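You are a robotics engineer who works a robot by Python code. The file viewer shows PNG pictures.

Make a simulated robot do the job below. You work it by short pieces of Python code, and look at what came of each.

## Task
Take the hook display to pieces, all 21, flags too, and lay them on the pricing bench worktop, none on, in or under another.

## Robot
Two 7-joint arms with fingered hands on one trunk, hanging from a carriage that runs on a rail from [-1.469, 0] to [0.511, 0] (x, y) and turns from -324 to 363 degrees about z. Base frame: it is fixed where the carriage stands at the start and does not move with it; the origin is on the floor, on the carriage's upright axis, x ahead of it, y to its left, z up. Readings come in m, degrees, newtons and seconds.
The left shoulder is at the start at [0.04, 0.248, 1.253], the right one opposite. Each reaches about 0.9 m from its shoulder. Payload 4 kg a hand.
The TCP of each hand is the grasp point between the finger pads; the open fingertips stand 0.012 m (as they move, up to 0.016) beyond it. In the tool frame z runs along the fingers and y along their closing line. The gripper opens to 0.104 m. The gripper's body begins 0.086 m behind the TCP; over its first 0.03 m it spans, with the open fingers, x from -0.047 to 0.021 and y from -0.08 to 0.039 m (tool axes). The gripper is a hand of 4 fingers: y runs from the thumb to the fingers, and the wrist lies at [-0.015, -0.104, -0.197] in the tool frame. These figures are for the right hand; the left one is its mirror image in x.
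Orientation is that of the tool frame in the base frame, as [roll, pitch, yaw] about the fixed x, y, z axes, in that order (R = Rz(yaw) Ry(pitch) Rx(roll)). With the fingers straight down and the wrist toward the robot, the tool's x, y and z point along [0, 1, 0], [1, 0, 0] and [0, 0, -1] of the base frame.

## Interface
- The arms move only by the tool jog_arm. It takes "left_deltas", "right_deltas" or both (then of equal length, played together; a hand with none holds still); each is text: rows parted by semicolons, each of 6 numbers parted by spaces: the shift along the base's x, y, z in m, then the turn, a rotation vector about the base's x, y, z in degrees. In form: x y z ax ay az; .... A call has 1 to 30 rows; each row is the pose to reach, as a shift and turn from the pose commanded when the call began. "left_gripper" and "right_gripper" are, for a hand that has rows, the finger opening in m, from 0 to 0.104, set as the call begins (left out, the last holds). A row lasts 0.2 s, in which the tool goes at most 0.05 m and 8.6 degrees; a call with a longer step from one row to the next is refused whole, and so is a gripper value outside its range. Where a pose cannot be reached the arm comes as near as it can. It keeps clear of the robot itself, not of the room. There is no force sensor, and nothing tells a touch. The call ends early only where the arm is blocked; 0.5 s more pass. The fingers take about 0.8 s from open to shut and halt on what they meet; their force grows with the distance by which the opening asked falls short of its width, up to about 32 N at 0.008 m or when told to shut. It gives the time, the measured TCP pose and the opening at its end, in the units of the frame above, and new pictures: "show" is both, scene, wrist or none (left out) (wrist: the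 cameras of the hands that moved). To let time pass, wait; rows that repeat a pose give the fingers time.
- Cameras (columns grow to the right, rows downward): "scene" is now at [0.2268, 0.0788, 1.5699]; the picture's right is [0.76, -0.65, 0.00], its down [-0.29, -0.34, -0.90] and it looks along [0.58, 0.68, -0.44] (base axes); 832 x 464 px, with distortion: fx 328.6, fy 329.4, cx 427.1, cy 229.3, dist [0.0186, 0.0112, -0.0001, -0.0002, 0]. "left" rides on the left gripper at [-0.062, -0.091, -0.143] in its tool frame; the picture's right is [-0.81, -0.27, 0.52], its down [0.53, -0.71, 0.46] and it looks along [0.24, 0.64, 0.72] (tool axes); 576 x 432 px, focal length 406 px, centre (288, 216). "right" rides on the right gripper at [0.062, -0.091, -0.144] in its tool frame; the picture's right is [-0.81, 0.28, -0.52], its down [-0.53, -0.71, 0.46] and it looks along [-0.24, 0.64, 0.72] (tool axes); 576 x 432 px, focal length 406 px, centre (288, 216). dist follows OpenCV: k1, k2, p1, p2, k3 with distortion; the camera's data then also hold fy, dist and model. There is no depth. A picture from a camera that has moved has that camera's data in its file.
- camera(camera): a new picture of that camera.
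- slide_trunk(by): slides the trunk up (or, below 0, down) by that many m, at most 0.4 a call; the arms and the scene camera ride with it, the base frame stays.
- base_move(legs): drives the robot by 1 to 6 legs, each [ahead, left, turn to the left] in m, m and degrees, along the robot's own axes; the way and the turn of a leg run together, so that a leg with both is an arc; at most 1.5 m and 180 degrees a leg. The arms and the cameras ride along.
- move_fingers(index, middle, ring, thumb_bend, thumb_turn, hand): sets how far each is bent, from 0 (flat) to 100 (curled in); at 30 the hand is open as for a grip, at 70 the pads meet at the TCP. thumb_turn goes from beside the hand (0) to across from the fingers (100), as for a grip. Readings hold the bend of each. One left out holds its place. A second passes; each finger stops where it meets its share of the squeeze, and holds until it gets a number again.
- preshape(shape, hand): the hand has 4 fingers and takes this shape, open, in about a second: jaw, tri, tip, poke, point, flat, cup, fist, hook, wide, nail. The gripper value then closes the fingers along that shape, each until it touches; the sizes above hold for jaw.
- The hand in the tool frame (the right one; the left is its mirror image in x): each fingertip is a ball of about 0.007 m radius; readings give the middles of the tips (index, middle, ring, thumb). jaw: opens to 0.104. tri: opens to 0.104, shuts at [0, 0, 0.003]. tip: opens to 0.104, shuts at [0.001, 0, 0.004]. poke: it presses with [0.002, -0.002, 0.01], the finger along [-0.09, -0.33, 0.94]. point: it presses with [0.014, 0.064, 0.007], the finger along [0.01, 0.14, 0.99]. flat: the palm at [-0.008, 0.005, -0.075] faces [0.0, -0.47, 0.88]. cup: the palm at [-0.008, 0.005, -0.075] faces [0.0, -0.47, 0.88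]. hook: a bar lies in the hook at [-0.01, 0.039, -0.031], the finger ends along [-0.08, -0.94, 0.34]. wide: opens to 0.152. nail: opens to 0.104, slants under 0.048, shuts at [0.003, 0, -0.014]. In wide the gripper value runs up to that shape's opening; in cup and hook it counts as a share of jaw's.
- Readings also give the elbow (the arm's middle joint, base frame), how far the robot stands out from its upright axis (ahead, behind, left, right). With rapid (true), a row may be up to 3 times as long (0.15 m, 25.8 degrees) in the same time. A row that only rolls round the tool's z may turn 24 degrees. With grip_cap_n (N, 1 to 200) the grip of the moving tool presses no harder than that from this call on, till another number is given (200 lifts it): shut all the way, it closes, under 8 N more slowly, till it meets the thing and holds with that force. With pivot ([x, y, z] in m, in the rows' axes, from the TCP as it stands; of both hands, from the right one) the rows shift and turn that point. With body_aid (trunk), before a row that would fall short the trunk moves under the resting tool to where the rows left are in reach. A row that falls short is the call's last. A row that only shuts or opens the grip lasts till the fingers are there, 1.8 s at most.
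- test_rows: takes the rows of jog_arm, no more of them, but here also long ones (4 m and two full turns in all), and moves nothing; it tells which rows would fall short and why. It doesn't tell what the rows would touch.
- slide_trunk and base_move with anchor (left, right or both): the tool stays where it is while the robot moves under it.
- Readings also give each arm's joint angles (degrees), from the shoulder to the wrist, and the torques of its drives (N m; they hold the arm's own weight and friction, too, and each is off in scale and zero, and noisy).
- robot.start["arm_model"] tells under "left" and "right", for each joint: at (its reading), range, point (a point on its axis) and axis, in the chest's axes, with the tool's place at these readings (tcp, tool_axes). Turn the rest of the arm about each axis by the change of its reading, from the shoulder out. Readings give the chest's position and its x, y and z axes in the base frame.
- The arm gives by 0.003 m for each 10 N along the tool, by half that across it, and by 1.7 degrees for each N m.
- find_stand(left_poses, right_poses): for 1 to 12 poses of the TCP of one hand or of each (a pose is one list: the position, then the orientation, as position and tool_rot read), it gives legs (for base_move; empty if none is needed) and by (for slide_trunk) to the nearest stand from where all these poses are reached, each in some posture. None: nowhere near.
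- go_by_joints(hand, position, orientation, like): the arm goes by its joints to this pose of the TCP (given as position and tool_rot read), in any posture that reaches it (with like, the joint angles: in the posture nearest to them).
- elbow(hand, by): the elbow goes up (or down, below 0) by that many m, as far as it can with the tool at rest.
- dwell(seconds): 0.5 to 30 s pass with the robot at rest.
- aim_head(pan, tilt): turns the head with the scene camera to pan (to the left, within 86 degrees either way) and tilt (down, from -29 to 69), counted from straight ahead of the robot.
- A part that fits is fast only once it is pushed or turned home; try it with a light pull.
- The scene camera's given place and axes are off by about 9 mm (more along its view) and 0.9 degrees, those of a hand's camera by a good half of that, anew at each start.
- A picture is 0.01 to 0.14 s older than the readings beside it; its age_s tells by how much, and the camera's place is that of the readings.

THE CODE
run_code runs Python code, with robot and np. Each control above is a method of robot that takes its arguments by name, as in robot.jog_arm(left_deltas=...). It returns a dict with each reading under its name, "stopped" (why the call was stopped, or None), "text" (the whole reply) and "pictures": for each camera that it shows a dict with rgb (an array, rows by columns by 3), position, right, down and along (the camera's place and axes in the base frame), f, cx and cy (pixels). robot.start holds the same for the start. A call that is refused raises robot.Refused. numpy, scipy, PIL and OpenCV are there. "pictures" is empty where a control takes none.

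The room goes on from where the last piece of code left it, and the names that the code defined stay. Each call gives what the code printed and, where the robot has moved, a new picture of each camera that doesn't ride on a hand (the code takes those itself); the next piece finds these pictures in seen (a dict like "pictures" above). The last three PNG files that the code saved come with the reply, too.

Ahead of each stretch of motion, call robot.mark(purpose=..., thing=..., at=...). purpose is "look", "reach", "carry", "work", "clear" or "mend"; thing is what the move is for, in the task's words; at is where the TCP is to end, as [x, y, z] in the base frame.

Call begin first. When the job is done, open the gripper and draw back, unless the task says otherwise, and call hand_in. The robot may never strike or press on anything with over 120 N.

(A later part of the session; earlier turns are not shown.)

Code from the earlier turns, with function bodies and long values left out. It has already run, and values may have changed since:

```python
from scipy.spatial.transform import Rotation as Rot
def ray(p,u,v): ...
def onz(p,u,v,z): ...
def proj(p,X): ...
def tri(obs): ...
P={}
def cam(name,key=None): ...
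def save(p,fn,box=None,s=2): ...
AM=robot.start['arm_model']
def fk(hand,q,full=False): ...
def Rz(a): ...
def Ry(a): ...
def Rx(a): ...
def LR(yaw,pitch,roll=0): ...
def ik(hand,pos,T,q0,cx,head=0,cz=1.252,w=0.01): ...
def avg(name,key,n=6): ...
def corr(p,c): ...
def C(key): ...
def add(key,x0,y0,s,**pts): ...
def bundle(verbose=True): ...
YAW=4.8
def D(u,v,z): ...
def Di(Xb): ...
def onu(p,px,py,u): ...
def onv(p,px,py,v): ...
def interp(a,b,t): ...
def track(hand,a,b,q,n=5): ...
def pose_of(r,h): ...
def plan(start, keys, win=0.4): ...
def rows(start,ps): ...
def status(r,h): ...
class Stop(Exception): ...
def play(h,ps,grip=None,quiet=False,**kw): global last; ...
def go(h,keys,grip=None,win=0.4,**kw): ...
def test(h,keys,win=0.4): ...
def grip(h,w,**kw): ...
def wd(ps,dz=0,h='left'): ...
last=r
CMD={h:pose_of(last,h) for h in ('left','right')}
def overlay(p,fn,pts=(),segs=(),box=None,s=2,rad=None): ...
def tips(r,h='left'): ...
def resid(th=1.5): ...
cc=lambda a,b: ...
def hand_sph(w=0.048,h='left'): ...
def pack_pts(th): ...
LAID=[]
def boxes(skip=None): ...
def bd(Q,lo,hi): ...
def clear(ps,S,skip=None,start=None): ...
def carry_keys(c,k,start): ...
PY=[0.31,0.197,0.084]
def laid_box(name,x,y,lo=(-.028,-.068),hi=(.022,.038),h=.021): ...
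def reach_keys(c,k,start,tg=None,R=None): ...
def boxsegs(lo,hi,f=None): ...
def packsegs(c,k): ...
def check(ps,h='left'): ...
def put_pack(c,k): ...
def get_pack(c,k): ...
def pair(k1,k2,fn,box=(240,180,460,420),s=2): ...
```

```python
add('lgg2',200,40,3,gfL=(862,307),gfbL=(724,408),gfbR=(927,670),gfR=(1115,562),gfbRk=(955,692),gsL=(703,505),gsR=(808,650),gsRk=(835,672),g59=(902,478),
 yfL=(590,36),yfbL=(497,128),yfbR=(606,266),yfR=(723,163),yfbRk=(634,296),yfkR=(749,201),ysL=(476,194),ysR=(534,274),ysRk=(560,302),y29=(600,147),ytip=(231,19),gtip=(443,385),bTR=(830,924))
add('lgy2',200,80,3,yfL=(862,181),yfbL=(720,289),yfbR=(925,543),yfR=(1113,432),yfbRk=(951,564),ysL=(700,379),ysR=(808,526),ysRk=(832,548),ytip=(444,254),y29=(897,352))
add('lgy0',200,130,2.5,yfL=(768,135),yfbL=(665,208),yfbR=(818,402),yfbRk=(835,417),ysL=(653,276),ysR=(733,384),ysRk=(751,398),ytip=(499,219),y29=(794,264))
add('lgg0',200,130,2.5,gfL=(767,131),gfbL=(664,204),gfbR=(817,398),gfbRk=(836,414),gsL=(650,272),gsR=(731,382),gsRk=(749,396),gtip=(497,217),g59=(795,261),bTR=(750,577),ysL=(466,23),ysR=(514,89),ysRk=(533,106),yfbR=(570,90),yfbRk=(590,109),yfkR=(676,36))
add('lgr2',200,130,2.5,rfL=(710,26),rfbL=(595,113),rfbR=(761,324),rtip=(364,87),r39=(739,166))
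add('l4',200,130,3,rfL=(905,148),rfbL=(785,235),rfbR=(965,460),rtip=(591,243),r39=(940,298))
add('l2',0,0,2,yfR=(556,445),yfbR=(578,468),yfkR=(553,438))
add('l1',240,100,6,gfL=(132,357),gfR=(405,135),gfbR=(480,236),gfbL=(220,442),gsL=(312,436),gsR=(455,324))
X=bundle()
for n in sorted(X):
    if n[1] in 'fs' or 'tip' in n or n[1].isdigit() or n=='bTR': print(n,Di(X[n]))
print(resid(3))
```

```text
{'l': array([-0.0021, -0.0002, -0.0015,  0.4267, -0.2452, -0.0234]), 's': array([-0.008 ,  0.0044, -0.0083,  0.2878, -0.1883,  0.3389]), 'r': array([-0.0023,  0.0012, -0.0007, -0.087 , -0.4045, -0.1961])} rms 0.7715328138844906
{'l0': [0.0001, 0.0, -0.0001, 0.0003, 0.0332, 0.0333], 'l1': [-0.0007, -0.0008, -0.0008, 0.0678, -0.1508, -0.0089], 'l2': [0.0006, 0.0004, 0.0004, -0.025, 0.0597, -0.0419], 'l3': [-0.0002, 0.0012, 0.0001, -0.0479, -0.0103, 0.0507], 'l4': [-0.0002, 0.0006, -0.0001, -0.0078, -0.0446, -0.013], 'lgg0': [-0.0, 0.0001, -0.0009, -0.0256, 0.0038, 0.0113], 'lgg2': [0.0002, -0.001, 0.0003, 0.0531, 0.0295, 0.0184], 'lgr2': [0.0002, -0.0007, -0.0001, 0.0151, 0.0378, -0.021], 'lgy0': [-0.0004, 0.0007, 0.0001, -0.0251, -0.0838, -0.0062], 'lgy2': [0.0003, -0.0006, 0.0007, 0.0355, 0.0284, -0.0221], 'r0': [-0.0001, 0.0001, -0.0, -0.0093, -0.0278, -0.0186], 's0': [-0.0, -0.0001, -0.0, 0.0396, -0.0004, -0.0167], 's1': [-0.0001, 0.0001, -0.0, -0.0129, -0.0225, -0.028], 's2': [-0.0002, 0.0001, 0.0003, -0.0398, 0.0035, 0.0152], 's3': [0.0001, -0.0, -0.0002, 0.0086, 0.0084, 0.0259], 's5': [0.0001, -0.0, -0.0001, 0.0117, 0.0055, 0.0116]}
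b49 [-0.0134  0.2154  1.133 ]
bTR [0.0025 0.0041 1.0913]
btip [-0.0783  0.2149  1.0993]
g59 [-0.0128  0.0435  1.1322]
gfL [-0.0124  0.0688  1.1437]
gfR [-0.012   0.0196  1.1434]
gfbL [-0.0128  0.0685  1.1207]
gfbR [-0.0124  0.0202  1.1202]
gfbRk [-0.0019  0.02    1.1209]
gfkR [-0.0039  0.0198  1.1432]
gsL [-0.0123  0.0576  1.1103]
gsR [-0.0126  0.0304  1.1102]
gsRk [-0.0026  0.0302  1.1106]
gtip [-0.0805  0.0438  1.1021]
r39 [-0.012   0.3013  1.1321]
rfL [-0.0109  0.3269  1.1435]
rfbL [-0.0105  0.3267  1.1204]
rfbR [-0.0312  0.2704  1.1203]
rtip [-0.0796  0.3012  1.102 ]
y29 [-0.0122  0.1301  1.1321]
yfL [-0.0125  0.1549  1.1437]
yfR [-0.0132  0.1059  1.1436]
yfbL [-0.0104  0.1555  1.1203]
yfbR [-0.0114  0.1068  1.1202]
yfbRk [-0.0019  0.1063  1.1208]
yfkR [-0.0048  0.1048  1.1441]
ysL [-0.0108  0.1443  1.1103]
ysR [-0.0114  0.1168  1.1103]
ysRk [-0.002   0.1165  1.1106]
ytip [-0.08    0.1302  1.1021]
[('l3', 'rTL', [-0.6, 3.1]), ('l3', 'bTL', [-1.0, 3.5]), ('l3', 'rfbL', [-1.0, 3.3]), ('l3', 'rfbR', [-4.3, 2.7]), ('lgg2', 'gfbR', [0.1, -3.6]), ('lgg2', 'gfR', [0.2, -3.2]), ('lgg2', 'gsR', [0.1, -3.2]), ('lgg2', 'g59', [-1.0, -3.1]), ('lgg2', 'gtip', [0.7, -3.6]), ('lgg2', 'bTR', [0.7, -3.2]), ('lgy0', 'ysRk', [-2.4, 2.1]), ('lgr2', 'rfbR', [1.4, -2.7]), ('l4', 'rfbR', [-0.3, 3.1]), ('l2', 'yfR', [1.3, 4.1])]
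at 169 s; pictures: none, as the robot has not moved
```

```python
HV=dict(g=0.0443,y=0.1303,b=0.2155,r=0.3014)
TF=18; RF=LR(YAW,TF); RFP=LR(-90,90+TF)
FX=dict(r=1.135,b=1.055,y=0.975,g=0.895); FY=-0.025
qn=np.array(last['left_joint angles'])
for c in FX:
    print(c,[np.round(x,3) for x in ik('left',[FX[c],FY,0.91],RFP,qn,0.4785,0,1.3325)])
RHG=LR(YAW-90,90); RHP=Ry(-29)@LR(-90,90)
for y in (0.29,0.11): print('hook place',[np.round(x,3) for x in ik('left',[1.27,y,0.955],RHP,qn,0.4785,0,1.3325)])
for c in 'rg': print('hook grasp',[np.round(x,3) for x in ik('left',D(-0.007,HV[c],1.16),RHG,np.array([0,60,0,90,30,-60,30.]),0.4785,0,1.3325)])
LAID.append(('righthand',(0.88,-0.04,1.35),(1.09,0.11,1.65)))
def tip_sph(w):
    y=w/2+0.007
    return np.array([(-.001,y,.004,.0075),(-.003,y+.008,-.018,.009),(-.005,y*.6+.033,-.045,.012),(.01,.02,-.085,.03),(.011,.028,-.024,.012),(.028,.028,-.024,.012),(.027,.003,-.033,.009),(.011,.003,-.033,.009),(.027,-.007,-.055,.009),
       (0,-y,.003,.0075),(0,-y-.004,-.02,.01),(0,-y*.6-.025,-.05,.014),(0,-.04,-.09,.025),(.013,-.02,-.105,.036),(.013,-.055,-.135,.04),(.015,-.104,-.197,.065),(-.062,-.091,-.143,.028)])
s=CMD['left']; pre=D(-0.075,HV['r']+0.001,1.152)
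ks=[(s[0]+[0,0,0.02],s[1],0.10),(s[0]+[0,0,0.06],s[1],0.2),(D(-0.11,0.0,1.15),interp((pre,RF),(pre,s[1]),0.5)[1],0.23),(D(-0.10,HV['r']-0.03,1.16),RF,0.23),(pre,RF,0.15)]
ps=plan(s,ks,0.3); print(len(ps),wd(ps,0.08),clear(ps[2:],hand_sph(0.072))); check(ps)
print(clear([(pre,RF),(D(-0.012,HV['r']+0.001,1.132),RF)],tip_sph(0.068)))
```

```text
r [array([ 59.439,  -6.473, -76.302,  46.048,  15.567, -72.393,  55.538]), np.float64(0.0), np.float64(0.012), np.float64(16.527), array([0.797, 0.182, 1.177])]
b [array([ 52.067,   2.913, -76.272,  71.437,  10.123, -86.04 ,  61.136]), np.float64(0.0), np.float64(0.007), np.float64(25.913), array([0.78 , 0.235, 1.138])]
y [array([ 35.788,   4.526, -66.661,  88.198,  -6.218, -96.145,  55.778]), np.float64(0.0), np.float64(0.009), np.float64(18.855), array([0.719, 0.246, 1.075])]
g [array([ 10.771,  -2.206, -54.029, 100.735, -32.128, -96.939,  40.88 ]), np.float64(0.0), np.float64(0.011), np.float64(18.061), array([0.597, 0.211, 1.018])]
hook place [array([ 44.703,  27.577, -44.501,  57.487,   7.664, -23.464,  43.675]), np.float64(0.0), np.float64(0.001), np.float64(50.577), array([0.743, 0.379, 1.136])]
hook place [array([ 50.72 ,  12.181, -57.111,  53.261, -11.038, -35.339,  66.751]), np.float64(0.0), np.float64(0.001), np.float64(35.181), array([0.779, 0.291, 1.141])]
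hook grasp [array([ 47.427,  69.479, -18.294,  56.579,  73.757, -72.101, -21.63 ]), np.float64(0.0), np.float64(0.004), np.float64(42.899), array([0.629, 0.549, 1.271])]
hook grasp [array([ 42.916,  72.778, -30.643, 100.628,  64.565, -71.567,  24.881]), np.float64(0.0), np.float64(0.003), np.float64(43.372), array([0.613, 0.554, 1.269])]
21 [0.4  0.39 0.37 0.34 0.31 0.29 0.28 0.27 0.27 0.27 0.28 0.29 0.3  0.32 0.34 0.35 0.37 0.39 0.42 0.44 0.45] [((32, 17, 7), 'rrod'), ((51, 17, 0), 'rflag'), ((53, 17, 9), 'bflag'), ((55, 17, 9), 'brod')]
[((3, 0, 6), 'rrod'), ((8, 0, 9), 'rflag'), ((13, 0, 10), 'bflag'), ((20, 0, 4), 'rplate')]
at 169 s; pictures: scene
```

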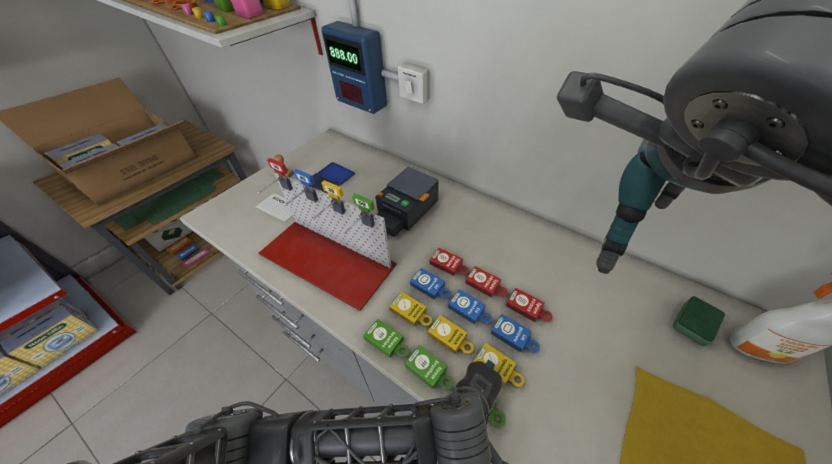

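```python
TF=20; RF=LR(YAW,TF); RFP=LR(-90,90+TF)
def mixR(Ra,Rb,f): return interp((np.zeros(3),Ra),(np.zeros(3),Rb),f)[1]
pre=D(-0.062,HV['r']+0.001,1.156)
ks=[(s[0]+[0,0,0.02],s[1],0.10),(s[0]+[0.01,0,0.06],s[1],0.2),(D(-0.05,-0.07,1.14),mixR(RF,s[1],0.45),0.23),(D(-0.07,0.08,1.178),mixR(RF,s[1],0.22),0.23),(D(-0.075,HV['r']-0.03,1.17),RF,0.23),(pre,RF,0.15)]
ps=plan(s,ks,0.3); print(len(ps),wd(ps,0.08),clear(ps[2:],hand_sph(0.072)),clear(ps[:3],hand_sph(0.072),None,s)); check(ps)
assert wd(ps,0.08).min()>0.285 and clear(ps[2:],hand_sph(0.072))[0][0][0]>12
robot.mark(purpose='reach',thing='red flag',at=D(-0.012,HV['r'],1.135).tolist())
play('left',ps)
last=robot.preshape(shape='tip',hand='left'); print(last['left_fingertips'],last['left_bend'],last['left_gripper_width'])
def flagsegs(c): return boxsegs((-.0122,HV[c]-.0247,1.1205),(-.0022,HV[c]+.0247,1.1437))
avg('left','lf0',2); overlay(C('lf0'),'a.png',tips(last),flagsegs('r'),box=(200,130,576,432),s=3,rad=0.007)
save(avg('scene','s9',4),'b.png',(190,110,350,250),7)
```

```text
21 [0.4  0.39 0.37 0.36 0.34 0.33 0.32 0.31 0.31 0.32 0.32 0.32 0.32 0.32 0.33 0.35 0.37 0.4  0.43 0.45 0.46] [((30, 17, 7), 'rrod'), ((40, 17, 0), 'rflag'), ((42, 17, 9), 'bflag'), ((55, 17, 1), 'rplate')] [((41, 2, 0), 'y2'), ((42, 2, 9), 'g2'), ((51, 2, 1), 'y1'), ((56, 2, 9), 'g1')]
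left t 173.5 pos [0.9742 0.7152 1.1559] err [ 1.2  1.3 -0.1] [ 0.1  0.  -0.1] w 0.0724 q [-1.0, 26.0, 44.0, 105.0, 10.0, -48.0, 88.0] elb [0.54 0.41 1.05] chest z 1.3338  
[[0.0004, 0.0576, 0.003], [0.0087, -0.0041, -0.0436], [0.0251, -0.0066, -0.0559], [0.0, -0.0592, 0.0021]] [31.0, 90.0, 95.0, 34.0, 98.0] 0.0984
at 174 s; pictures: scene, a.png, b.png
```

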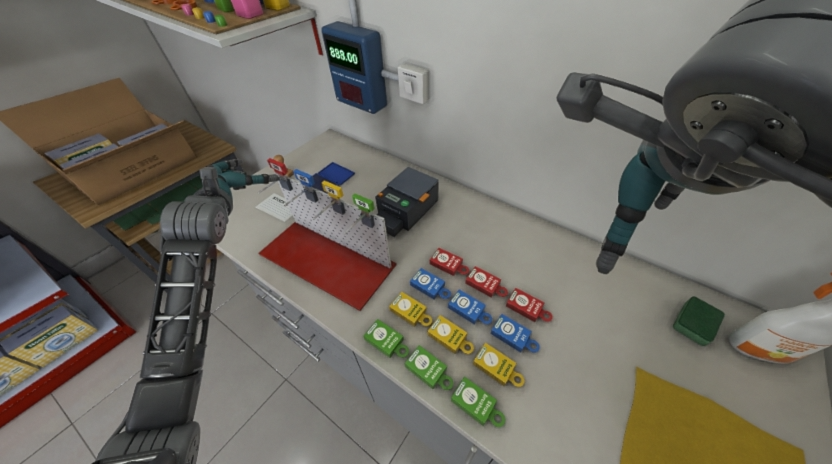

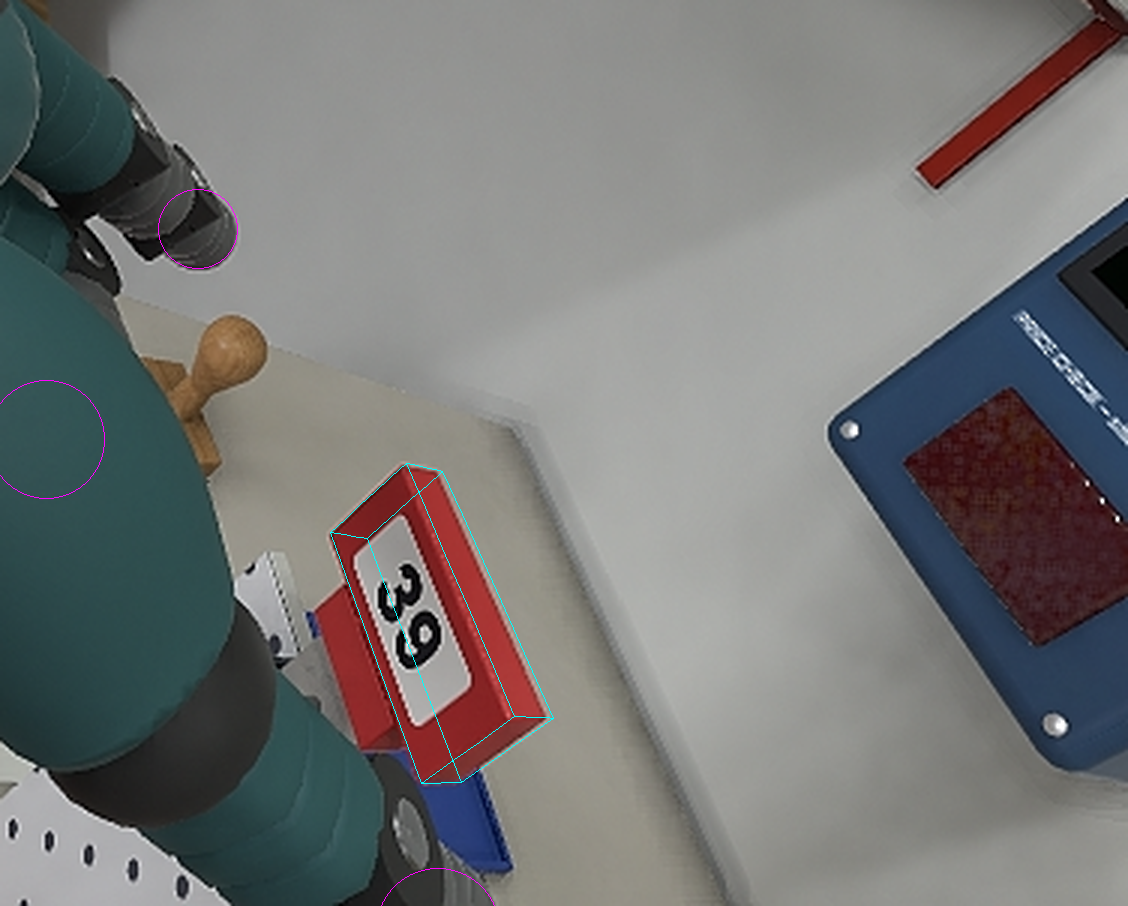

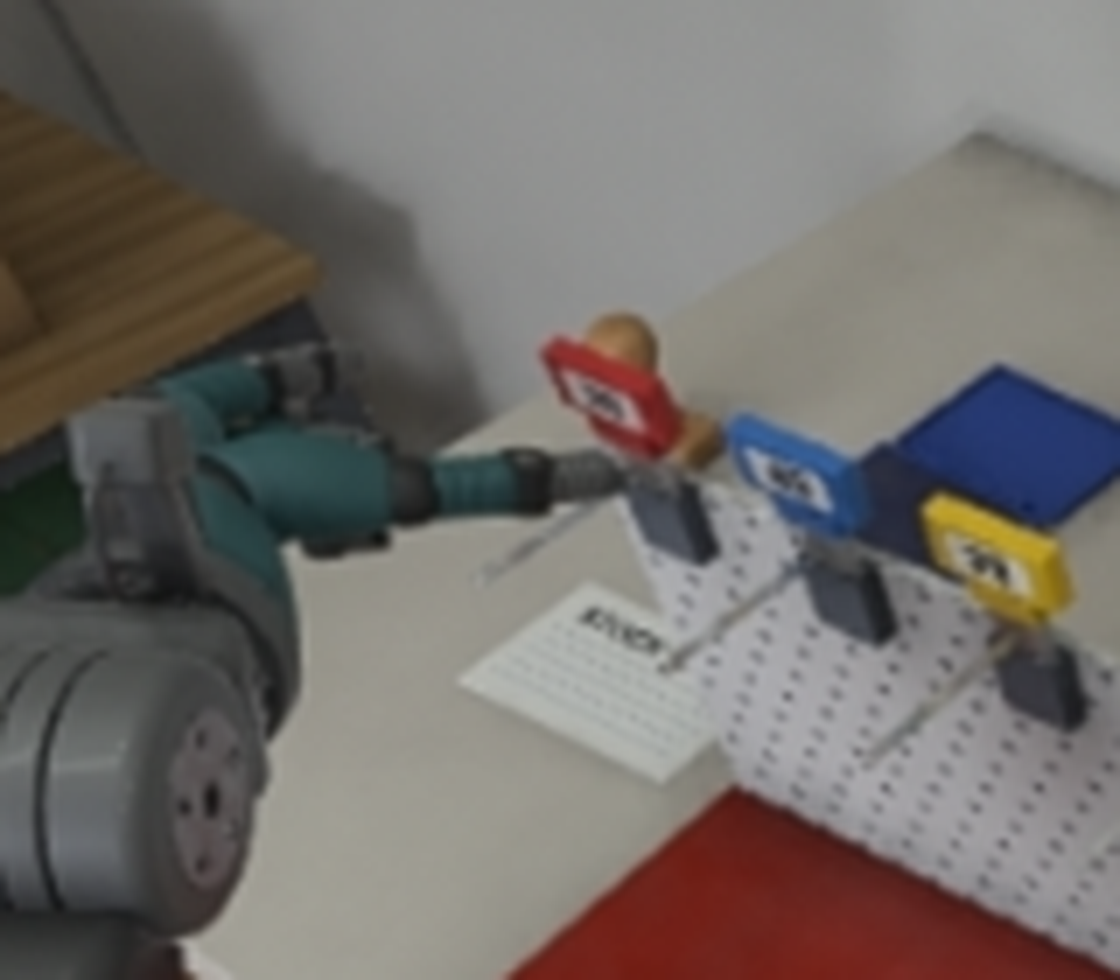

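```python
ZF=1.135; UFL=-0.0117
tg=D(UFL,HV['r']+0.001,ZF)
go('left',[(D(-0.045,HV['r']+0.001,1.147),RF,0.05),(tg,RF,0.06)],grip=0.068,win=0.3)
avg('left','lf1',2); overlay(C('lf1'),'a.png',tips(last),flagsegs('r'),box=(230,170,430,420),s=4,rad=0.007)
print([Di(t) for t in tips(last)])
r=grip('left',0.0,grip_cap_n=10); print(r['left_fingertips']);print([Di(t) for t in tips(last)])
avg('left','lf2',2); overlay(C('lf2'),'b.png',tips(last),flagsegs('r'),box=(230,170,430,420),s=4,rad=0.007)
save(avg('scene','s10',4),'c.png',(210,130,350,250),7)
```

```text
left t 176.2 pos [1.0238 0.7184 1.1354] err [0.6 0.3 0.4] [ 0.1  0.1 -0. ] w 0.0703 q [7.0, 26.0, 38.0, 96.0, 5.0, -44.0, 90.0] elb [0.58 0.41 1.06] chest z 1.3335  
[array([-0.0071,  0.3432,  1.134 ]), array([-0.0583,  0.2986,  1.1424]), array([-0.0722,  0.2961,  1.131 ]), array([-0.0082,  0.26  ,  1.1344])]
left t 178.1 pos [1.024  0.7181 1.1355] err [ 0.8 -0.   0.5] [ 0.2  0.1 -0.1] w 0.0422 q [7.0, 26.0, 38.0, 96.0, 5.0, -44.0, 90.0] elb [0.58 0.41 1.06] chest z 1.3335  
[[0.0002, 0.0288, 0.0046], [0.0088, -0.0042, -0.0529], [0.0254, -0.0072, -0.0607], [0.0012, -0.0321, 0.0032]]
[array([-0.0065,  0.3311,  1.1339]), array([-0.0636,  0.2982,  1.1454]), array([-0.0766,  0.2953,  1.1325]), array([-0.0084,  0.2702,  1.1331])]
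at 178 s; pictures: scene, a.png, b.png, c.png
```

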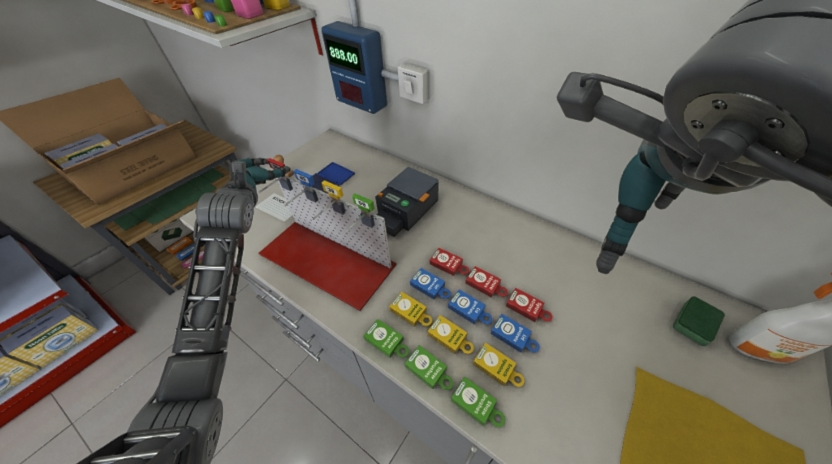

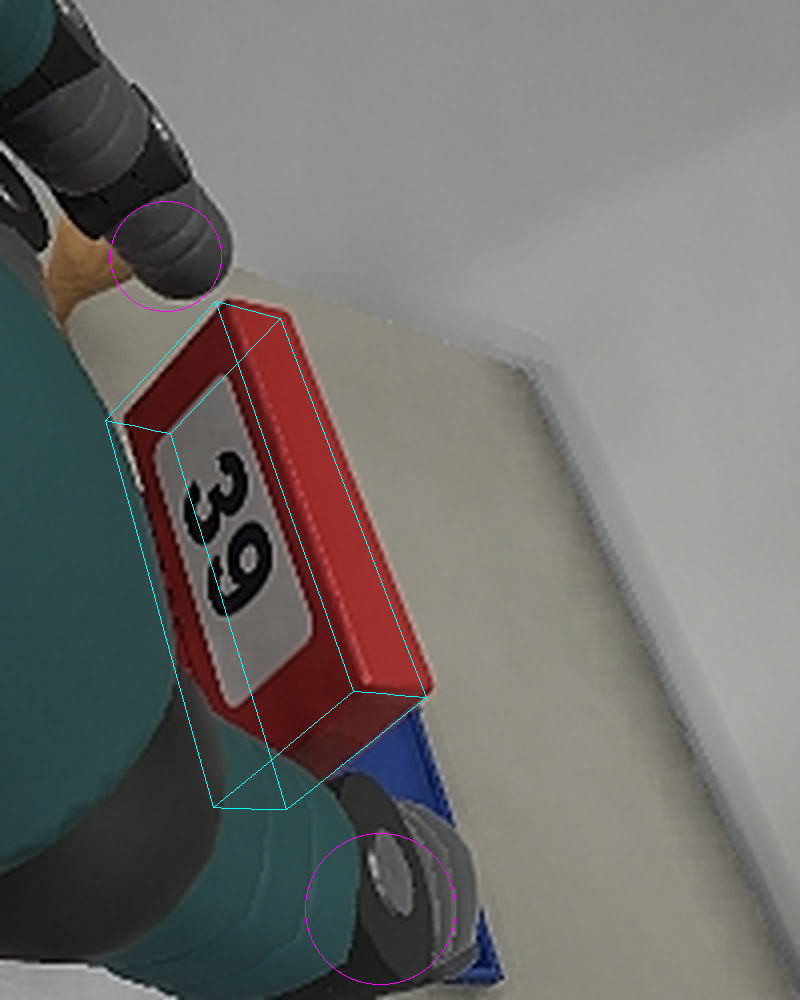

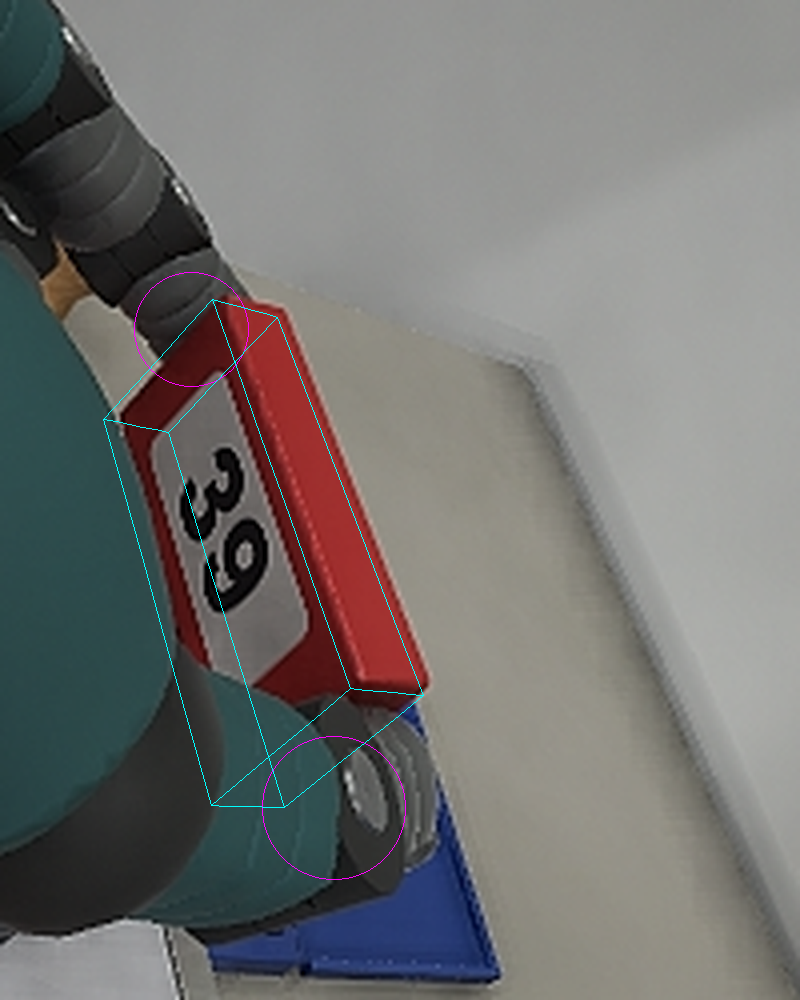

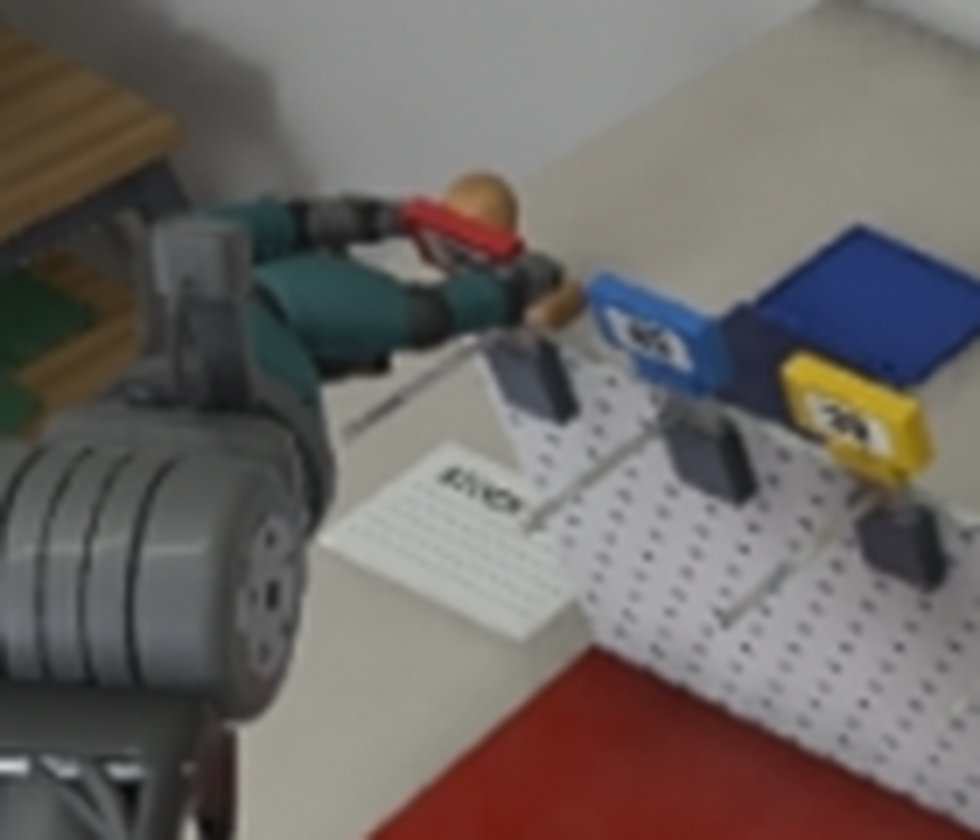

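```python
robot.mark(purpose='carry',thing='red flag',at=[FX['r'],FY,0.911])
r=go('left',[(tg+[0,0,0.02],RF,0.025)],win=0.3); print(r['left_fingertips'],r['left_joint torques'])
avg('left','lf3',2); overlay(C('lf3'),'a.png',(),flagsegs('r')+[(D(-0.009,HV['r'],1.0985),D(-0.08,HV['r'],1.102))],box=(200,170,430,432),s=4)
save(avg('scene','s11',4),'c.png',(210,130,350,250),7)
```

```text
left t 179.6 pos [1.024  0.7184 1.1552] err [0.8 0.3 0.2] [ 0.1  0.1 -0. ] w 0.043 q [8.0, 28.0, 38.0, 97.0, 5.0, -47.0, 90.0] elb [0.58 0.42 1.06] chest z 1.3335  
[[0.0002, 0.0288, 0.0046], [0.0089, -0.0017, -0.059], [0.026, -0.0036, -0.0659], [0.0016, -0.0316, 0.0027]] [8.92, 13.22, 3.45, 7.69, -0.16, 0.87, -0.13]
at 180 s; pictures: scene, a.png, c.png
```

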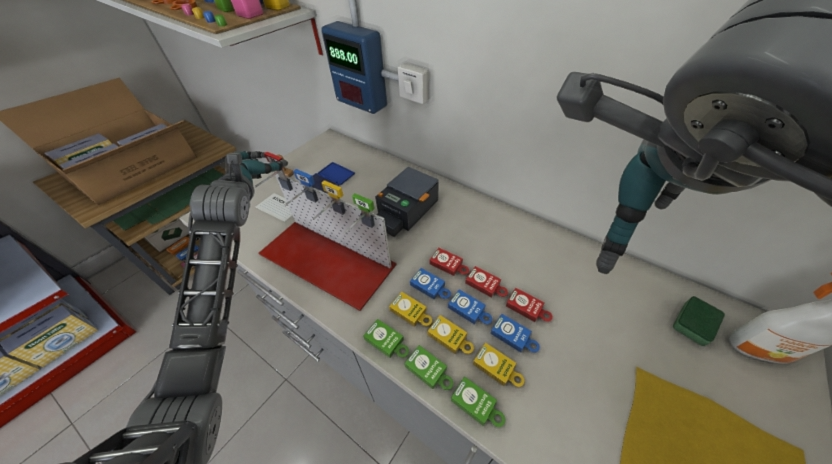

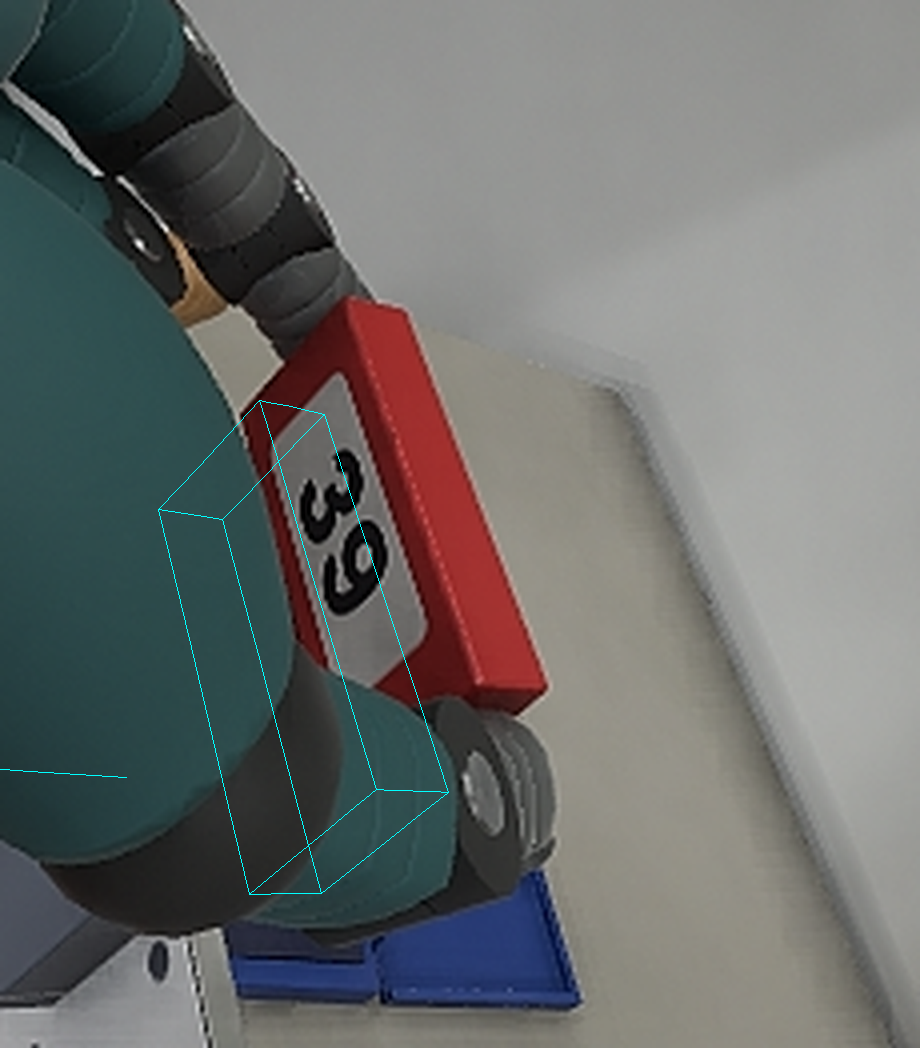

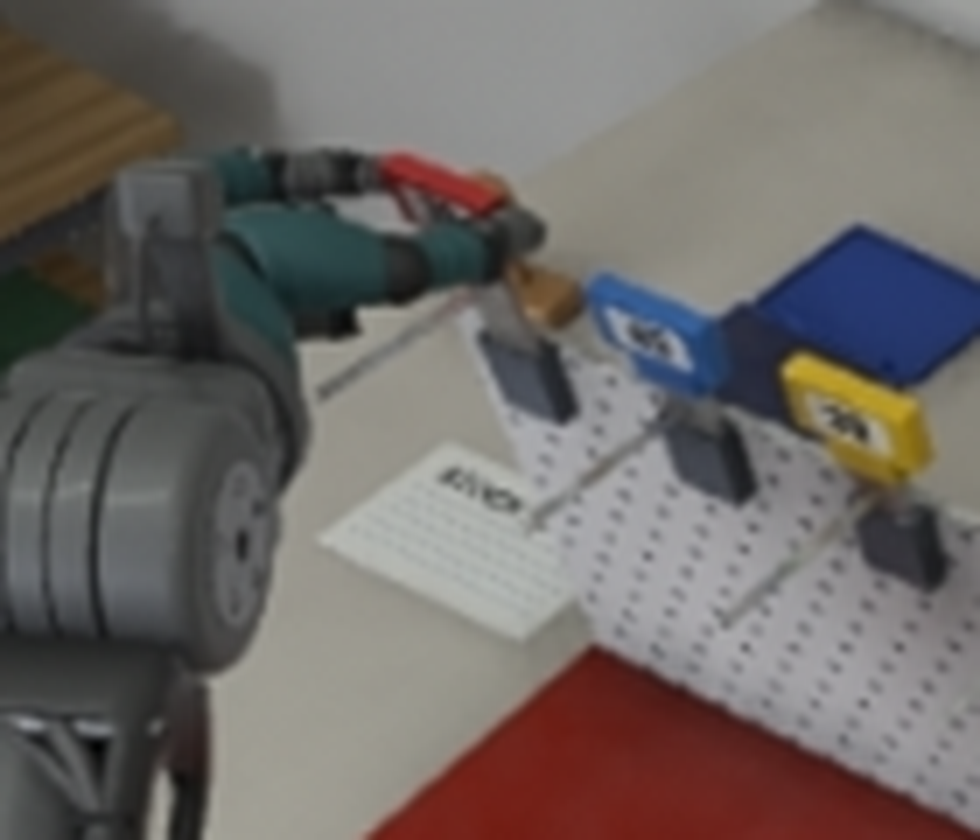

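```python
def bfk(hand,Q):
    m=AM[hand];N=len(Q);R=np.tile(np.eye(3),(N,1,1));t=np.zeros((N,3));pts=[];axs=[]
    for i in range(7):
        a=np.array(m['axis'][i]);a=a/np.linalg.norm(a);p=np.array(m['point'][i])
        pts.append(R@p+t);axs.append(R@a)
        K=np.array([[0,-a[2],a[1]],[a[2],0,-a[0]],[-a[1],a[0],0]]);th=np.radians(Q[:,i]-m['at'][i])[:,None,None]
        Ri=np.eye(3)+np.sin(th)*K+(1-np.cos(th))*(K@K)
        t=t+np.einsum('nij,nj->ni',R,p-Ri@p);R=R@Ri
    return R@np.array(m['tcp'])+t,R@np.array(m['tool_axes']).T,np.stack(pts,1),np.stack(axs,1)
CH=np.array([0.4787,-0.001,1.333])
QN=np.array([20,25,-10,95,0,-45,70.])
def bik(hand,pos,T,Q,it=40,qn=QN):
    rg=np.array(AM[hand]['range']);Q=Q.copy();pc=pos-CH;mid=rg.mean(1);hf=(rg[:,1]-rg[:,0])/2
    for k in range(it):
        p,R,pts,axs=bfk(hand,Q)
        e=np.c_[pc-p,0.25*Rot.from_matrix(T@R.transpose(0,2,1)).as_rotvec()]
        J=np.concatenate([np.cross(axs,p[:,None]-pts),0.25*axs],2).transpose(0,2,1)
        Jp=J.transpose(0,2,1)@np.linalg.inv(J@J.transpose(0,2,1)+1e-4*np.eye(6))
        g=-0.5*((Q-mid)/hf)**7-0.05*np.radians(Q-qn)*[0,1,0.3,0,0.3,0,0.1]
        if k>it-6: g*=0
        dq=np.einsum('nij,nj->ni',Jp,e)+g-np.einsum('nij,nj->ni',Jp@J,g)
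        dq*=np.minimum(1,0.3/(np.abs(dq).max(1,keepdims=True)+1e-9))
        Q=np.clip(Q+np.degrees(dq),rg[:,0],rg[:,1])
    p,R,pts,axs=bfk(hand,Q)
    err=np.linalg.norm(pc-p,axis=1)+0.25*Rot.from_matrix(T@R.transpose(0,2,1)).magnitude()
    return Q,err,np.minimum(Q-rg[:,0],rg[:,1]-Q).min(1),pts+CH
def body(hand,pos,T,pts,S):
    W=pos[:,None]+np.einsum('nij,kj->nki',T,S[:,:3]);wr=pos+T@np.array([0.015*(1 if hand=='left' else -1),-0.104,-0.197])
    F=np.stack([pts[:,3]*(1-t)+wr*t for t in np.linspace(0,0.85,7)]+[pts[:,3]*(1-t)+pts[:,1]*t for t in(.3,.6)],1)
    return np.concatenate([W,F],1),np.r_[S[:,3],[0.065]+[0.05]*6+[0.06]*2]
def gap(A,ra,B,rb,skipA=(),skipB=()):
    d=np.linalg.norm(A[:,:,None]-B[:,None],axis=3)-ra[:,None]-rb[None]
    return d
rng=np.random.default_rng(0);N=30000
Ra=Rot.from_euler('xyz',np.c_[rng.uniform(-40,120,N),rng.uniform(-60,80,N),rng.uniform(-130,20,N)],degrees=True).as_matrix()
G=np.c_[rng.uniform(.88,1.12,N),rng.uniform(-.08,.15,N),rng.uniform(1.0,1.2,N)]
phi=rng.choice([0,15,30,45,60,90],N);var=rng.choice([1,-1],N)
def Rgr(phi,var):
    z=np.array([0,np.cos(np.radians(phi)),np.sin(np.radians(phi))]);y=np.array([var,0,0.]);return np.stack([np.cross(y,z),y,z],1)
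TR=Ra@np.array([Rgr(a,b) for a,b in zip(phi,var)]);TL=Ra@LR(0,TF);PL=G+Ra@np.array([-0.0045,0.001,0.06])
QL,eL,mL,pL=bik('left',PL,TL,np.tile(QN,(N,1)));QR,eR,mR,pR=bik('right',G,TR,np.tile(QN,(N,1)))
ok=np.where((eL<0.002)&(eR<0.002)&(mL>15)&(mR>15))[0];print(len(ok))
A,ra=body('left',PL[ok],TL[ok],pL[ok],tip_sph(0.048));B,rb=body('right',G[ok],TR[ok],pR[ok],hand_sph(0.04,'right'))
d=gap(A,ra,B,rb);dbig=np.minimum(d[:,13:].min((1,2)),d[:,:,13:].min((1,2)));dall=d.min((1,2))
low=np.minimum((A[:,:,2]-ra).min(1),(B[:,:,2]-rb).min(1))
ang=lambda T,R0:np.degrees(Rot.from_matrix(T@R0.T).magnitude())
a1=ang(TL[ok],RF);a2=ang(TL[ok],RFP);a3=np.degrees(np.arccos(-(Ra[ok][:,2,1])))
eul=Rot.from_matrix(Ra[ok]).as_euler('xyz',degrees=True)
for vv in(1,-1):
  for ph in(0,15,30,45,60,90):
    sel=np.where((var[ok]==vv)&(phi[ok]==ph)&(dbig>0.03)&(low>0.95))[0]
    cost=a1+a2+a3-2*np.minimum(np.minimum(mL[ok],mR[ok]),30)
    print('var',vv,'phi',ph,len(sel))
    for i in sel[np.argsort(cost[sel])[:2]]:
        j=ok[i];print('  ',G[j].round(2),eul[i].round(0),'ang',round(a1[i]),round(a2[i]),round(a3[i]),'gap',dbig[i].round(3),dall[i].round(3),QL[j].round(0),QR[j].round(0))
```

```text
4578
var 1 phi 0 0
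var 1 phi 15 76
   [ 1.1  -0.07  1.09] [-29.  12. -49.] ang 59 101 62 gap 0.054 0.03 [ 42.   2. -38.  94.   8. -81. 122.] [  8.   5. -22. 111. -16. -49. 115.]
   [1.08 0.14 1.01] [-38.  14. -31.] ang 50 117 53 gap 0.054 0.03 [ 19.   8. -12. 108.   5. -83. 117.] [ 23.  -1. -44.  87. -11. -46. 117.]
var 1 phi 30 41
   [1.06 0.08 1.12] [ -3.  10. -22.] ang 28 103 87 gap 0.074 0.03 [ 20.  -0. -33. 119. -37. -89. 111.] [  5.  -5. -30.  91.  32.   9.  81.]
   [1.09 0.04 1.06] [-24.  -5. -28.] ang 42 120 66 gap 0.074 0.03 [ 12.   0. -25. 114. -23. -65. 128.] [  7.  -0. -25.  89.  12.   3.  80.]
var 1 phi 45 26
   [1.11 0.03 1.18] [  5.  15. -38.] ang 46 86 95 gap 0.073 0.029 [ 42.   4. -38. 108. -15. -90. 103.] [ 23.  -2. -44.  79.  77.  49.  61.]
   [1.09 0.04 1.11] [  1.  27. -45.] ang 56 75 91 gap 0.073 0.029 [ 39.   7. -38. 106.  -6. -91.  96.] [ 21.  -5. -50.  76.  89.  60.  55.]
var 1 phi 60 12
   [ 1.11 -0.04  1.13] [ -9.  19. -49.] ang 56 85 82 gap 0.073 0.029 [ 48.   4. -44.  97.   2. -87. 111.] [ 20.  -1. -41.  75.  75.  58.  64.]
   [ 1.07 -0.01  1.12] [-18.  31. -57.] ang 66 76 75 gap 0.073 0.029 [ 57.  12. -49.  97.  25. -95. 112.] [ 16.  -4. -47.  86.  93.  67.  43.]
var 1 phi 90 2
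   [0.99 0.04 1.16] [-37.  11. -48.] ang 61 107 54 gap 0.072 0.03 [  34.   20.  -28.  126.   26. -100.  130.] [ 11.  -3. -53.  85.  66.  68.  56.]
   [ 0.98 -0.01  1.19] [-19.   7. -56.] ang 63 96 71 gap 0.072 0.03 [ 34.  13. -33. 129.  13. -94. 116.] [ 17.  -5. -49.  76.  57.  84.  67.]
var -1 phi 0 332
   [1.07 0.07 1.04] [-37.  19. -51.] ang 63 100 55 gap 0.047 0.015 [ 32.  15. -24. 102.  22. -87. 111.] [ 57.  25. -71.  73. -45.  43.  47.]
   [1.06 0.12 1.15] [-18.  18. -61.] ang 67 84 73 gap 0.047 0.015 [ 40.  29. -26. 114.  35. -85.  99.] [ 63.  30. -80.  97. -43.   5.  44.]
var -1 phi 15 247
   [1.07 0.09 1.09] [-22.  24. -65.] ang 72 79 70 gap 0.06 0.024 [ 39.  24. -31. 106.  33. -85.  96.] [ 24.  16. -44.  93. -61.  18.  26.]
   [ 1.1  -0.02  1.07] [-26.  23. -52.] ang 61 90 67 gap 0.06 0.024 [ 45.   6. -39.  92.  14. -87. 114.] [ 31.  24. -36.  78. -48.  51.  23.]
var -1 phi 30 178
   [1.09 0.07 1.09] [-24.  34. -80.] ang 86 65 71 gap 0.067 0.024 [ 56.  22. -43.  89.  44. -85.  83.] [  43.   21.  -77.   85. -100.  -41.   80.]
   [ 1.06 -0.05  1.16] [-21.  47. -95.] ang 101 46 76 gap 0.067 0.024 [ 81.  10. -66.  79.  58. -86.  82.] [ 23.  27. -56. 106. -95. -45.  63.]
var -1 phi 45 152
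   [0.98 0.08 1.16] [-37.  42. -97.] ang 100 56 64 gap 0.067 0.025 [ 83.  37. -70. 103.  77. -87.  94.] [ 23.  13. -69. 106. -91. -54.  40.]
   [ 1.07 -0.06  1.17] [-22.  53. -91.] ang 98 43 77 gap 0.067 0.025 [ 87.   4. -72.  69.  59. -89.  85.] [  31.   25.  -64.   96. -101.  -62.   71.]
var -1 phi 60 108
   [0.98 0.12 1.16] [-39.  52. -93.] ang 97 51 68 gap 0.068 0.027 [ 94.  37. -83. 101.  79. -90.  98.] [  33.    2.  -79.   85. -100.  -75.   54.]
   [0.94 0.14 1.19] [-38.  38. -73.] ang 80 74 61 gap 0.068 0.027 [ 86.  51. -69. 116.  79. -90. 119.] [  33.   15.  -78.  104. -101.  -49.   53.]
var -1 phi 90 78
   [ 0.89 -0.06  1.19] [-40.  55. -98.] ang 100 47 68 gap 0.07 0.024 [107.  11. -92.  98.  90. -89. 117.] [  19.   16.  -70.  101. -125.  -91.   40.]
   [ 1.09 -0.01  1.19] [-40.  39. -57.] ang 70 87 60 gap 0.07 0.024 [ 85.  13. -67.  71.  62. -96. 125.] [  53.   21.  -87.   73. -114.  -79.   92.]
at 180 s; pictures: none, as the robot has not moved
```

```python
PHI=22; RRa=Rgr(PHI,1)
N=8000
E=np.c_[rng.uniform(-45,0,N),rng.uniform(-10,25,N),rng.uniform(-55,-15,N)]
Ra=Rot.from_euler('xyz',E,degrees=True).as_matrix()
G=np.c_[rng.uniform(1.0,1.16,N),rng.uniform(-.02,.2,N),rng.uniform(1.05,1.18,N)]
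TR=Ra@RRa;TL=Ra@LR(0,TF);PL=G+Ra@np.array([-0.0045,0.005,0.06])
QL,eL,mL,pL=bik('left',PL,TL,np.tile(QN,(N,1)));QR,eR,mR,pR=bik('right',G,TR,np.tile(QN,(N,1)))
ok=np.where((eL<0.002)&(eR<0.002))[0]
A,ra=body('left',PL[ok],TL[ok],pL[ok],tip_sph(0.048));B,rb=body('right',G[ok],TR[ok],pR[ok],hand_sph(0.04,'right'))
d=gap(A,ra,B,rb);dbig=np.minimum(d[:,13:].min((1,2)),d[:,:,13:].min((1,2)))
sc=np.minimum(mL[ok],mR[ok])+200*np.minimum(dbig,0.06)
for i in np.argsort(-sc)[:10]:
    j=ok[i];print(G[j].round(2),E[j].round(0),'gap',dbig[i].round(3),round(mL[j]),round(mR[j]),QL[j].round(0),QR[j].round(0),pL[j,3].round(2),pR[j,3].round(2))
RaP=Ry(-7)@Rx(-90)   # hook on its side: plate edge and rod tip down
print(RaP)
pp=np.array([[1.12,-.05,.915],[.99,-.05,.915],[1.12,-.125,.915],[.99,-.125,.915]])
print(bik('right',pp,np.tile(RaP@RRa,(4,1,1)),np.tile(QN,(4,1)))[:3])
pp=np.array([[FX[c],.368,.911] for c in FX]); print(bik('left',pp,np.tile(RFP,(4,1,1)),np.tile(QN,(4,1)))[:3])
```

```text
[ 1.1  -0.02  1.13] [-44.   3. -47.] gap 0.068 29 29 [ 36.   6. -24. 100.  21. -81. 123.] [ 20.   6. -33. 110. -19. -62. 113.] [0.73 0.27 1.09] [ 0.65 -0.27  1.04]
[1.08 0.   1.16] [-45.   1. -47.] gap 0.068 30 29 [ 34.   8. -21. 108.  23. -85. 124.] [ 21.   6. -37. 114. -22. -68. 112.] [0.72 0.28 1.08] [ 0.66 -0.26  1.04]
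[ 1.09 -0.01  1.17] [-39.  -6. -47.] gap 0.068 29 29 [ 31.   6. -21. 110.  17. -75. 122.] [ 18.   6. -34. 113. -29. -56. 113.] [0.71 0.27 1.07] [ 0.64 -0.27  1.03]
[1.13 0.04 1.17] [-39.  -3. -39.] gap 0.068 29 28 [ 34.   6. -17. 106.  14. -80. 123.] [ 27.   5. -37. 104. -18. -53. 112.] [0.72 0.27 1.08] [ 0.69 -0.26  1.05]
[1.13 0.01 1.15] [-43.  -2. -44.] gap 0.068 30 28 [ 35.   7. -19. 100.  22. -76. 121.] [ 26.   5. -37. 103. -22. -58. 114.] [0.73 0.27 1.08] [ 0.68 -0.26  1.05]
[1.14 0.01 1.12] [-43.  -2. -42.] gap 0.068 28 28 [ 33.   5. -19.  97.  17. -72. 121.] [ 24.   5. -35.  99. -21. -51. 112.] [0.72 0.27 1.08] [ 0.68 -0.26  1.05]
[1.09 0.   1.14] [-44.   5. -47.] gap 0.068 30 28 [ 36.   8. -23. 103.  22. -85. 123.] [ 21.   5. -35. 110. -20. -64. 115.] [0.73 0.28 1.09] [ 0.66 -0.26  1.04]
[ 1.06 -0.02  1.07] [-44.  -4. -49.] gap 0.068 30 28 [ 20.   7. -21. 109.  21. -68. 118.] [  7.   5. -35. 111. -39. -53. 117.] [0.65 0.27 1.04] [ 0.58 -0.26  1.01]
[ 1.16 -0.01  1.17] [-39.   1. -44.] gap 0.068 28 28 [ 44.   5. -24.  93.  18. -78. 122.] [ 28.   5. -32. 101. -16. -53. 113.] [0.76 0.26 1.12] [ 0.69 -0.26  1.06]
[ 1.13 -0.01  1.15] [-39.  -2. -47.] gap 0.068 29 28 [ 37.   6. -23.  98.  19. -74. 120.] [ 22.   5. -33. 104. -25. -53. 115.] [0.74 0.27 1.09] [ 0.67 -0.26  1.04]
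[[ 0.9925  0.1219 -0.    ]
 [ 0.      0.      1.    ]
 [ 0.1219 -0.9925  0.    ]]
(array([[ 30.1264,  17.4672, -40.686 ,  81.8649,  20.0018, -47.9238,  45.4269],
       [  9.5016,  23.07  , -36.7269, 108.8441,   8.4403, -55.4301,  51.1065],
       [ 26.8402,  24.5281, -34.9706,  84.7545,  28.7892, -46.4321,  37.1309],
       [  4.6311,  30.8206, -28.4319, 111.6465,  18.4001, -51.5119,  44.5196]]), array([0., 0., 0., 0.]), array([40.4672, 35.1559, 47.5281, 32.3535]))
(array([[ 32.293 ,  32.9106, -32.6994,  77.5108,  11.9936, -63.4318,  18.9692],
       [ 17.4463,  39.7009, -26.6575,  96.9286,  10.3609, -68.4701,  23.157 ],
       [  1.2534,  44.6429, -19.1125, 112.6479,   8.022 , -70.6867,  27.0061],
       [-17.0435,  49.0452, -10.8551, 125.8135,   4.6253, -70.1034,  32.2187]]), array([0., 0., 0., 0.]), array([51.5682, 46.5299, 31.3521, 18.1865]))
at 180 s; pictures: none, as the robot has not moved
```

```python
GS=np.array([1.10,0.02,1.12]); RaS=Rot.from_euler('xyz',[-38,0,-42],degrees=True).as_matrix()
RRS=RaS@RRa; RLS=RaS@LR(0,TF); PLS=GS+RaS@np.array([-0.0045,0.005,0.06])
PRW=GS-0.07*RRS[:,2]
Qw,e,m,pts=bik('right',PRW[None],RRS[None],QN[None].copy()); print(Qw,e,m,pts[0,3],PRW,PLS,RRS)
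qa=np.array(last['right_joint angles']); ts=np.linspace(0,1,13)[:,None]
Qs=qa*(1-ts)+Qw[0]*ts; p_,R_,pts,_=bfk('right',Qs); p_=p_+CH
B,rb=body('right',p_,R_,pts+CH,hand_sph(0.104,'right'))
print(np.c_[p_,(B[:,:,2]-rb).min(1),(B[:,:,1]-rb).min(1),(B[:,:,0]+rb).max(1)].round(2))
print(robot.test_rows(right_deltas=rows(CMD['right'],plan(CMD['right'],[(PRW,RRS,0.2)])))['text'])
```

```text
[[  7.7399   8.0926 -29.3019 120.1966 -19.7712 -51.3124 108.0149]] [0.] [23.8034] [ 0.5889 -0.2801  1.0162] [ 1.055  -0.03    1.1393] [1.124  0.0534 1.1642] [[ 0.1844  0.7431  0.6432]
 [ 0.2048 -0.6691  0.7144]
 [ 0.9613  0.     -0.2756]]
[[ 1.01  0.02  1.36  1.33 -0.39  1.09]
 [ 0.97  0.1   1.33  1.3  -0.38  1.06]
 [ 0.93  0.17  1.32  1.28 -0.38  1.02]
 [ 0.89  0.21  1.35  1.27 -0.37  0.97]
 [ 0.88  0.23  1.39  1.22 -0.37  0.99]
 [ 0.89  0.23  1.42  1.17 -0.37  1.  ]
 [ 0.92  0.21  1.44  1.13 -0.36  0.99]
 [ 0.96  0.17  1.44  1.09 -0.36  1.01]
 [ 1.    0.14  1.41  1.05 -0.36  1.04]
 [ 1.04  0.1   1.36  1.01 -0.35  1.05]
 [ 1.06  0.05  1.3   0.99 -0.35  1.1 ]
 [ 1.07  0.01  1.22  0.97 -0.35  1.12]
 [ 1.05 -0.03  1.14  0.95 -0.35  1.11]]
right hand would fall short: row 10, 11, 12, 13 (row 10: joint 5 at its end (1 is at the shoulder); short by 0.007 m and 2.0 degrees; another posture of the arm reaches the last pose; with body_aid the robot looks for a place from which the rows are in reach)
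right fingertips at the last pose, as now bent (base frame): [[1.1, -0.065, 1.143], [1.098, -0.069, 1.126], [1.092, -0.075, 1.111], [1.011, 0.011, 1.137]]
at 180 s; pictures: scene
```

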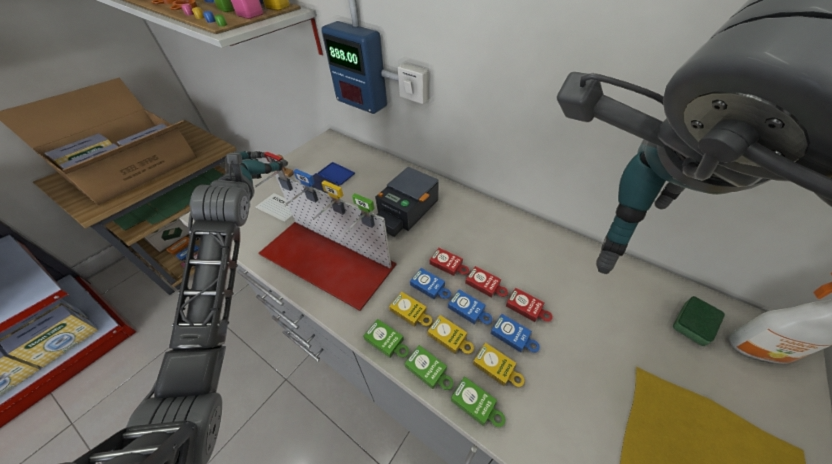

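```python
robot.mark(purpose='reach',thing='hook of the red flag',at=PRW.tolist())
r=robot.go_by_joints(hand='right',position=PRW.tolist(),orientation=Rot.from_matrix(RRS).as_euler('xyz',degrees=True).tolist(),like=Qw[0].round(1).tolist()); last=r
CMD['right']=(PRW,RRS); status(r,'right'); status(r,'left')
if r['stopped']: print(r['text']); raise Stop()
last=robot.preshape(shape='tri',hand='right'); print(last['right_fingertips'])
LAID[:]=[b for b in LAID if b[0]!='righthand']
save(avg('right','r2',3),'a.png'); avg('scene','s12',3)
save(P['s12'],'c.png',(210,130,350,250),7)
```

```text
right t 185.3 pos [ 1.0559 -0.0303  1.1397] err [ 0.9 -0.3  0.4] [-0.   0.1 -0. ] w 0.1036 q [38.0, 36.0, -61.0, 120.0, -17.0, -63.0, 148.0] elb [ 0.7  -0.42  1.12] chest z 1.3332  
left t 185.3 pos [1.0233 0.7188 1.1562] err [0.1 0.7 1.2] [ 0.2  0.1 -0. ] w 0.0435 q [8.0, 28.0, 38.0, 97.0, 5.0, -47.0, 90.0] elb [0.58 0.42 1.06] chest z 1.3332  
[[0.0086, 0.0572, 0.0032], [-0.0096, 0.0585, 0.0041], [-0.0249, -0.0073, -0.0511], [-0.0002, -0.0598, 0.002]]
at 186 s; pictures: scene, a.png, c.png
```

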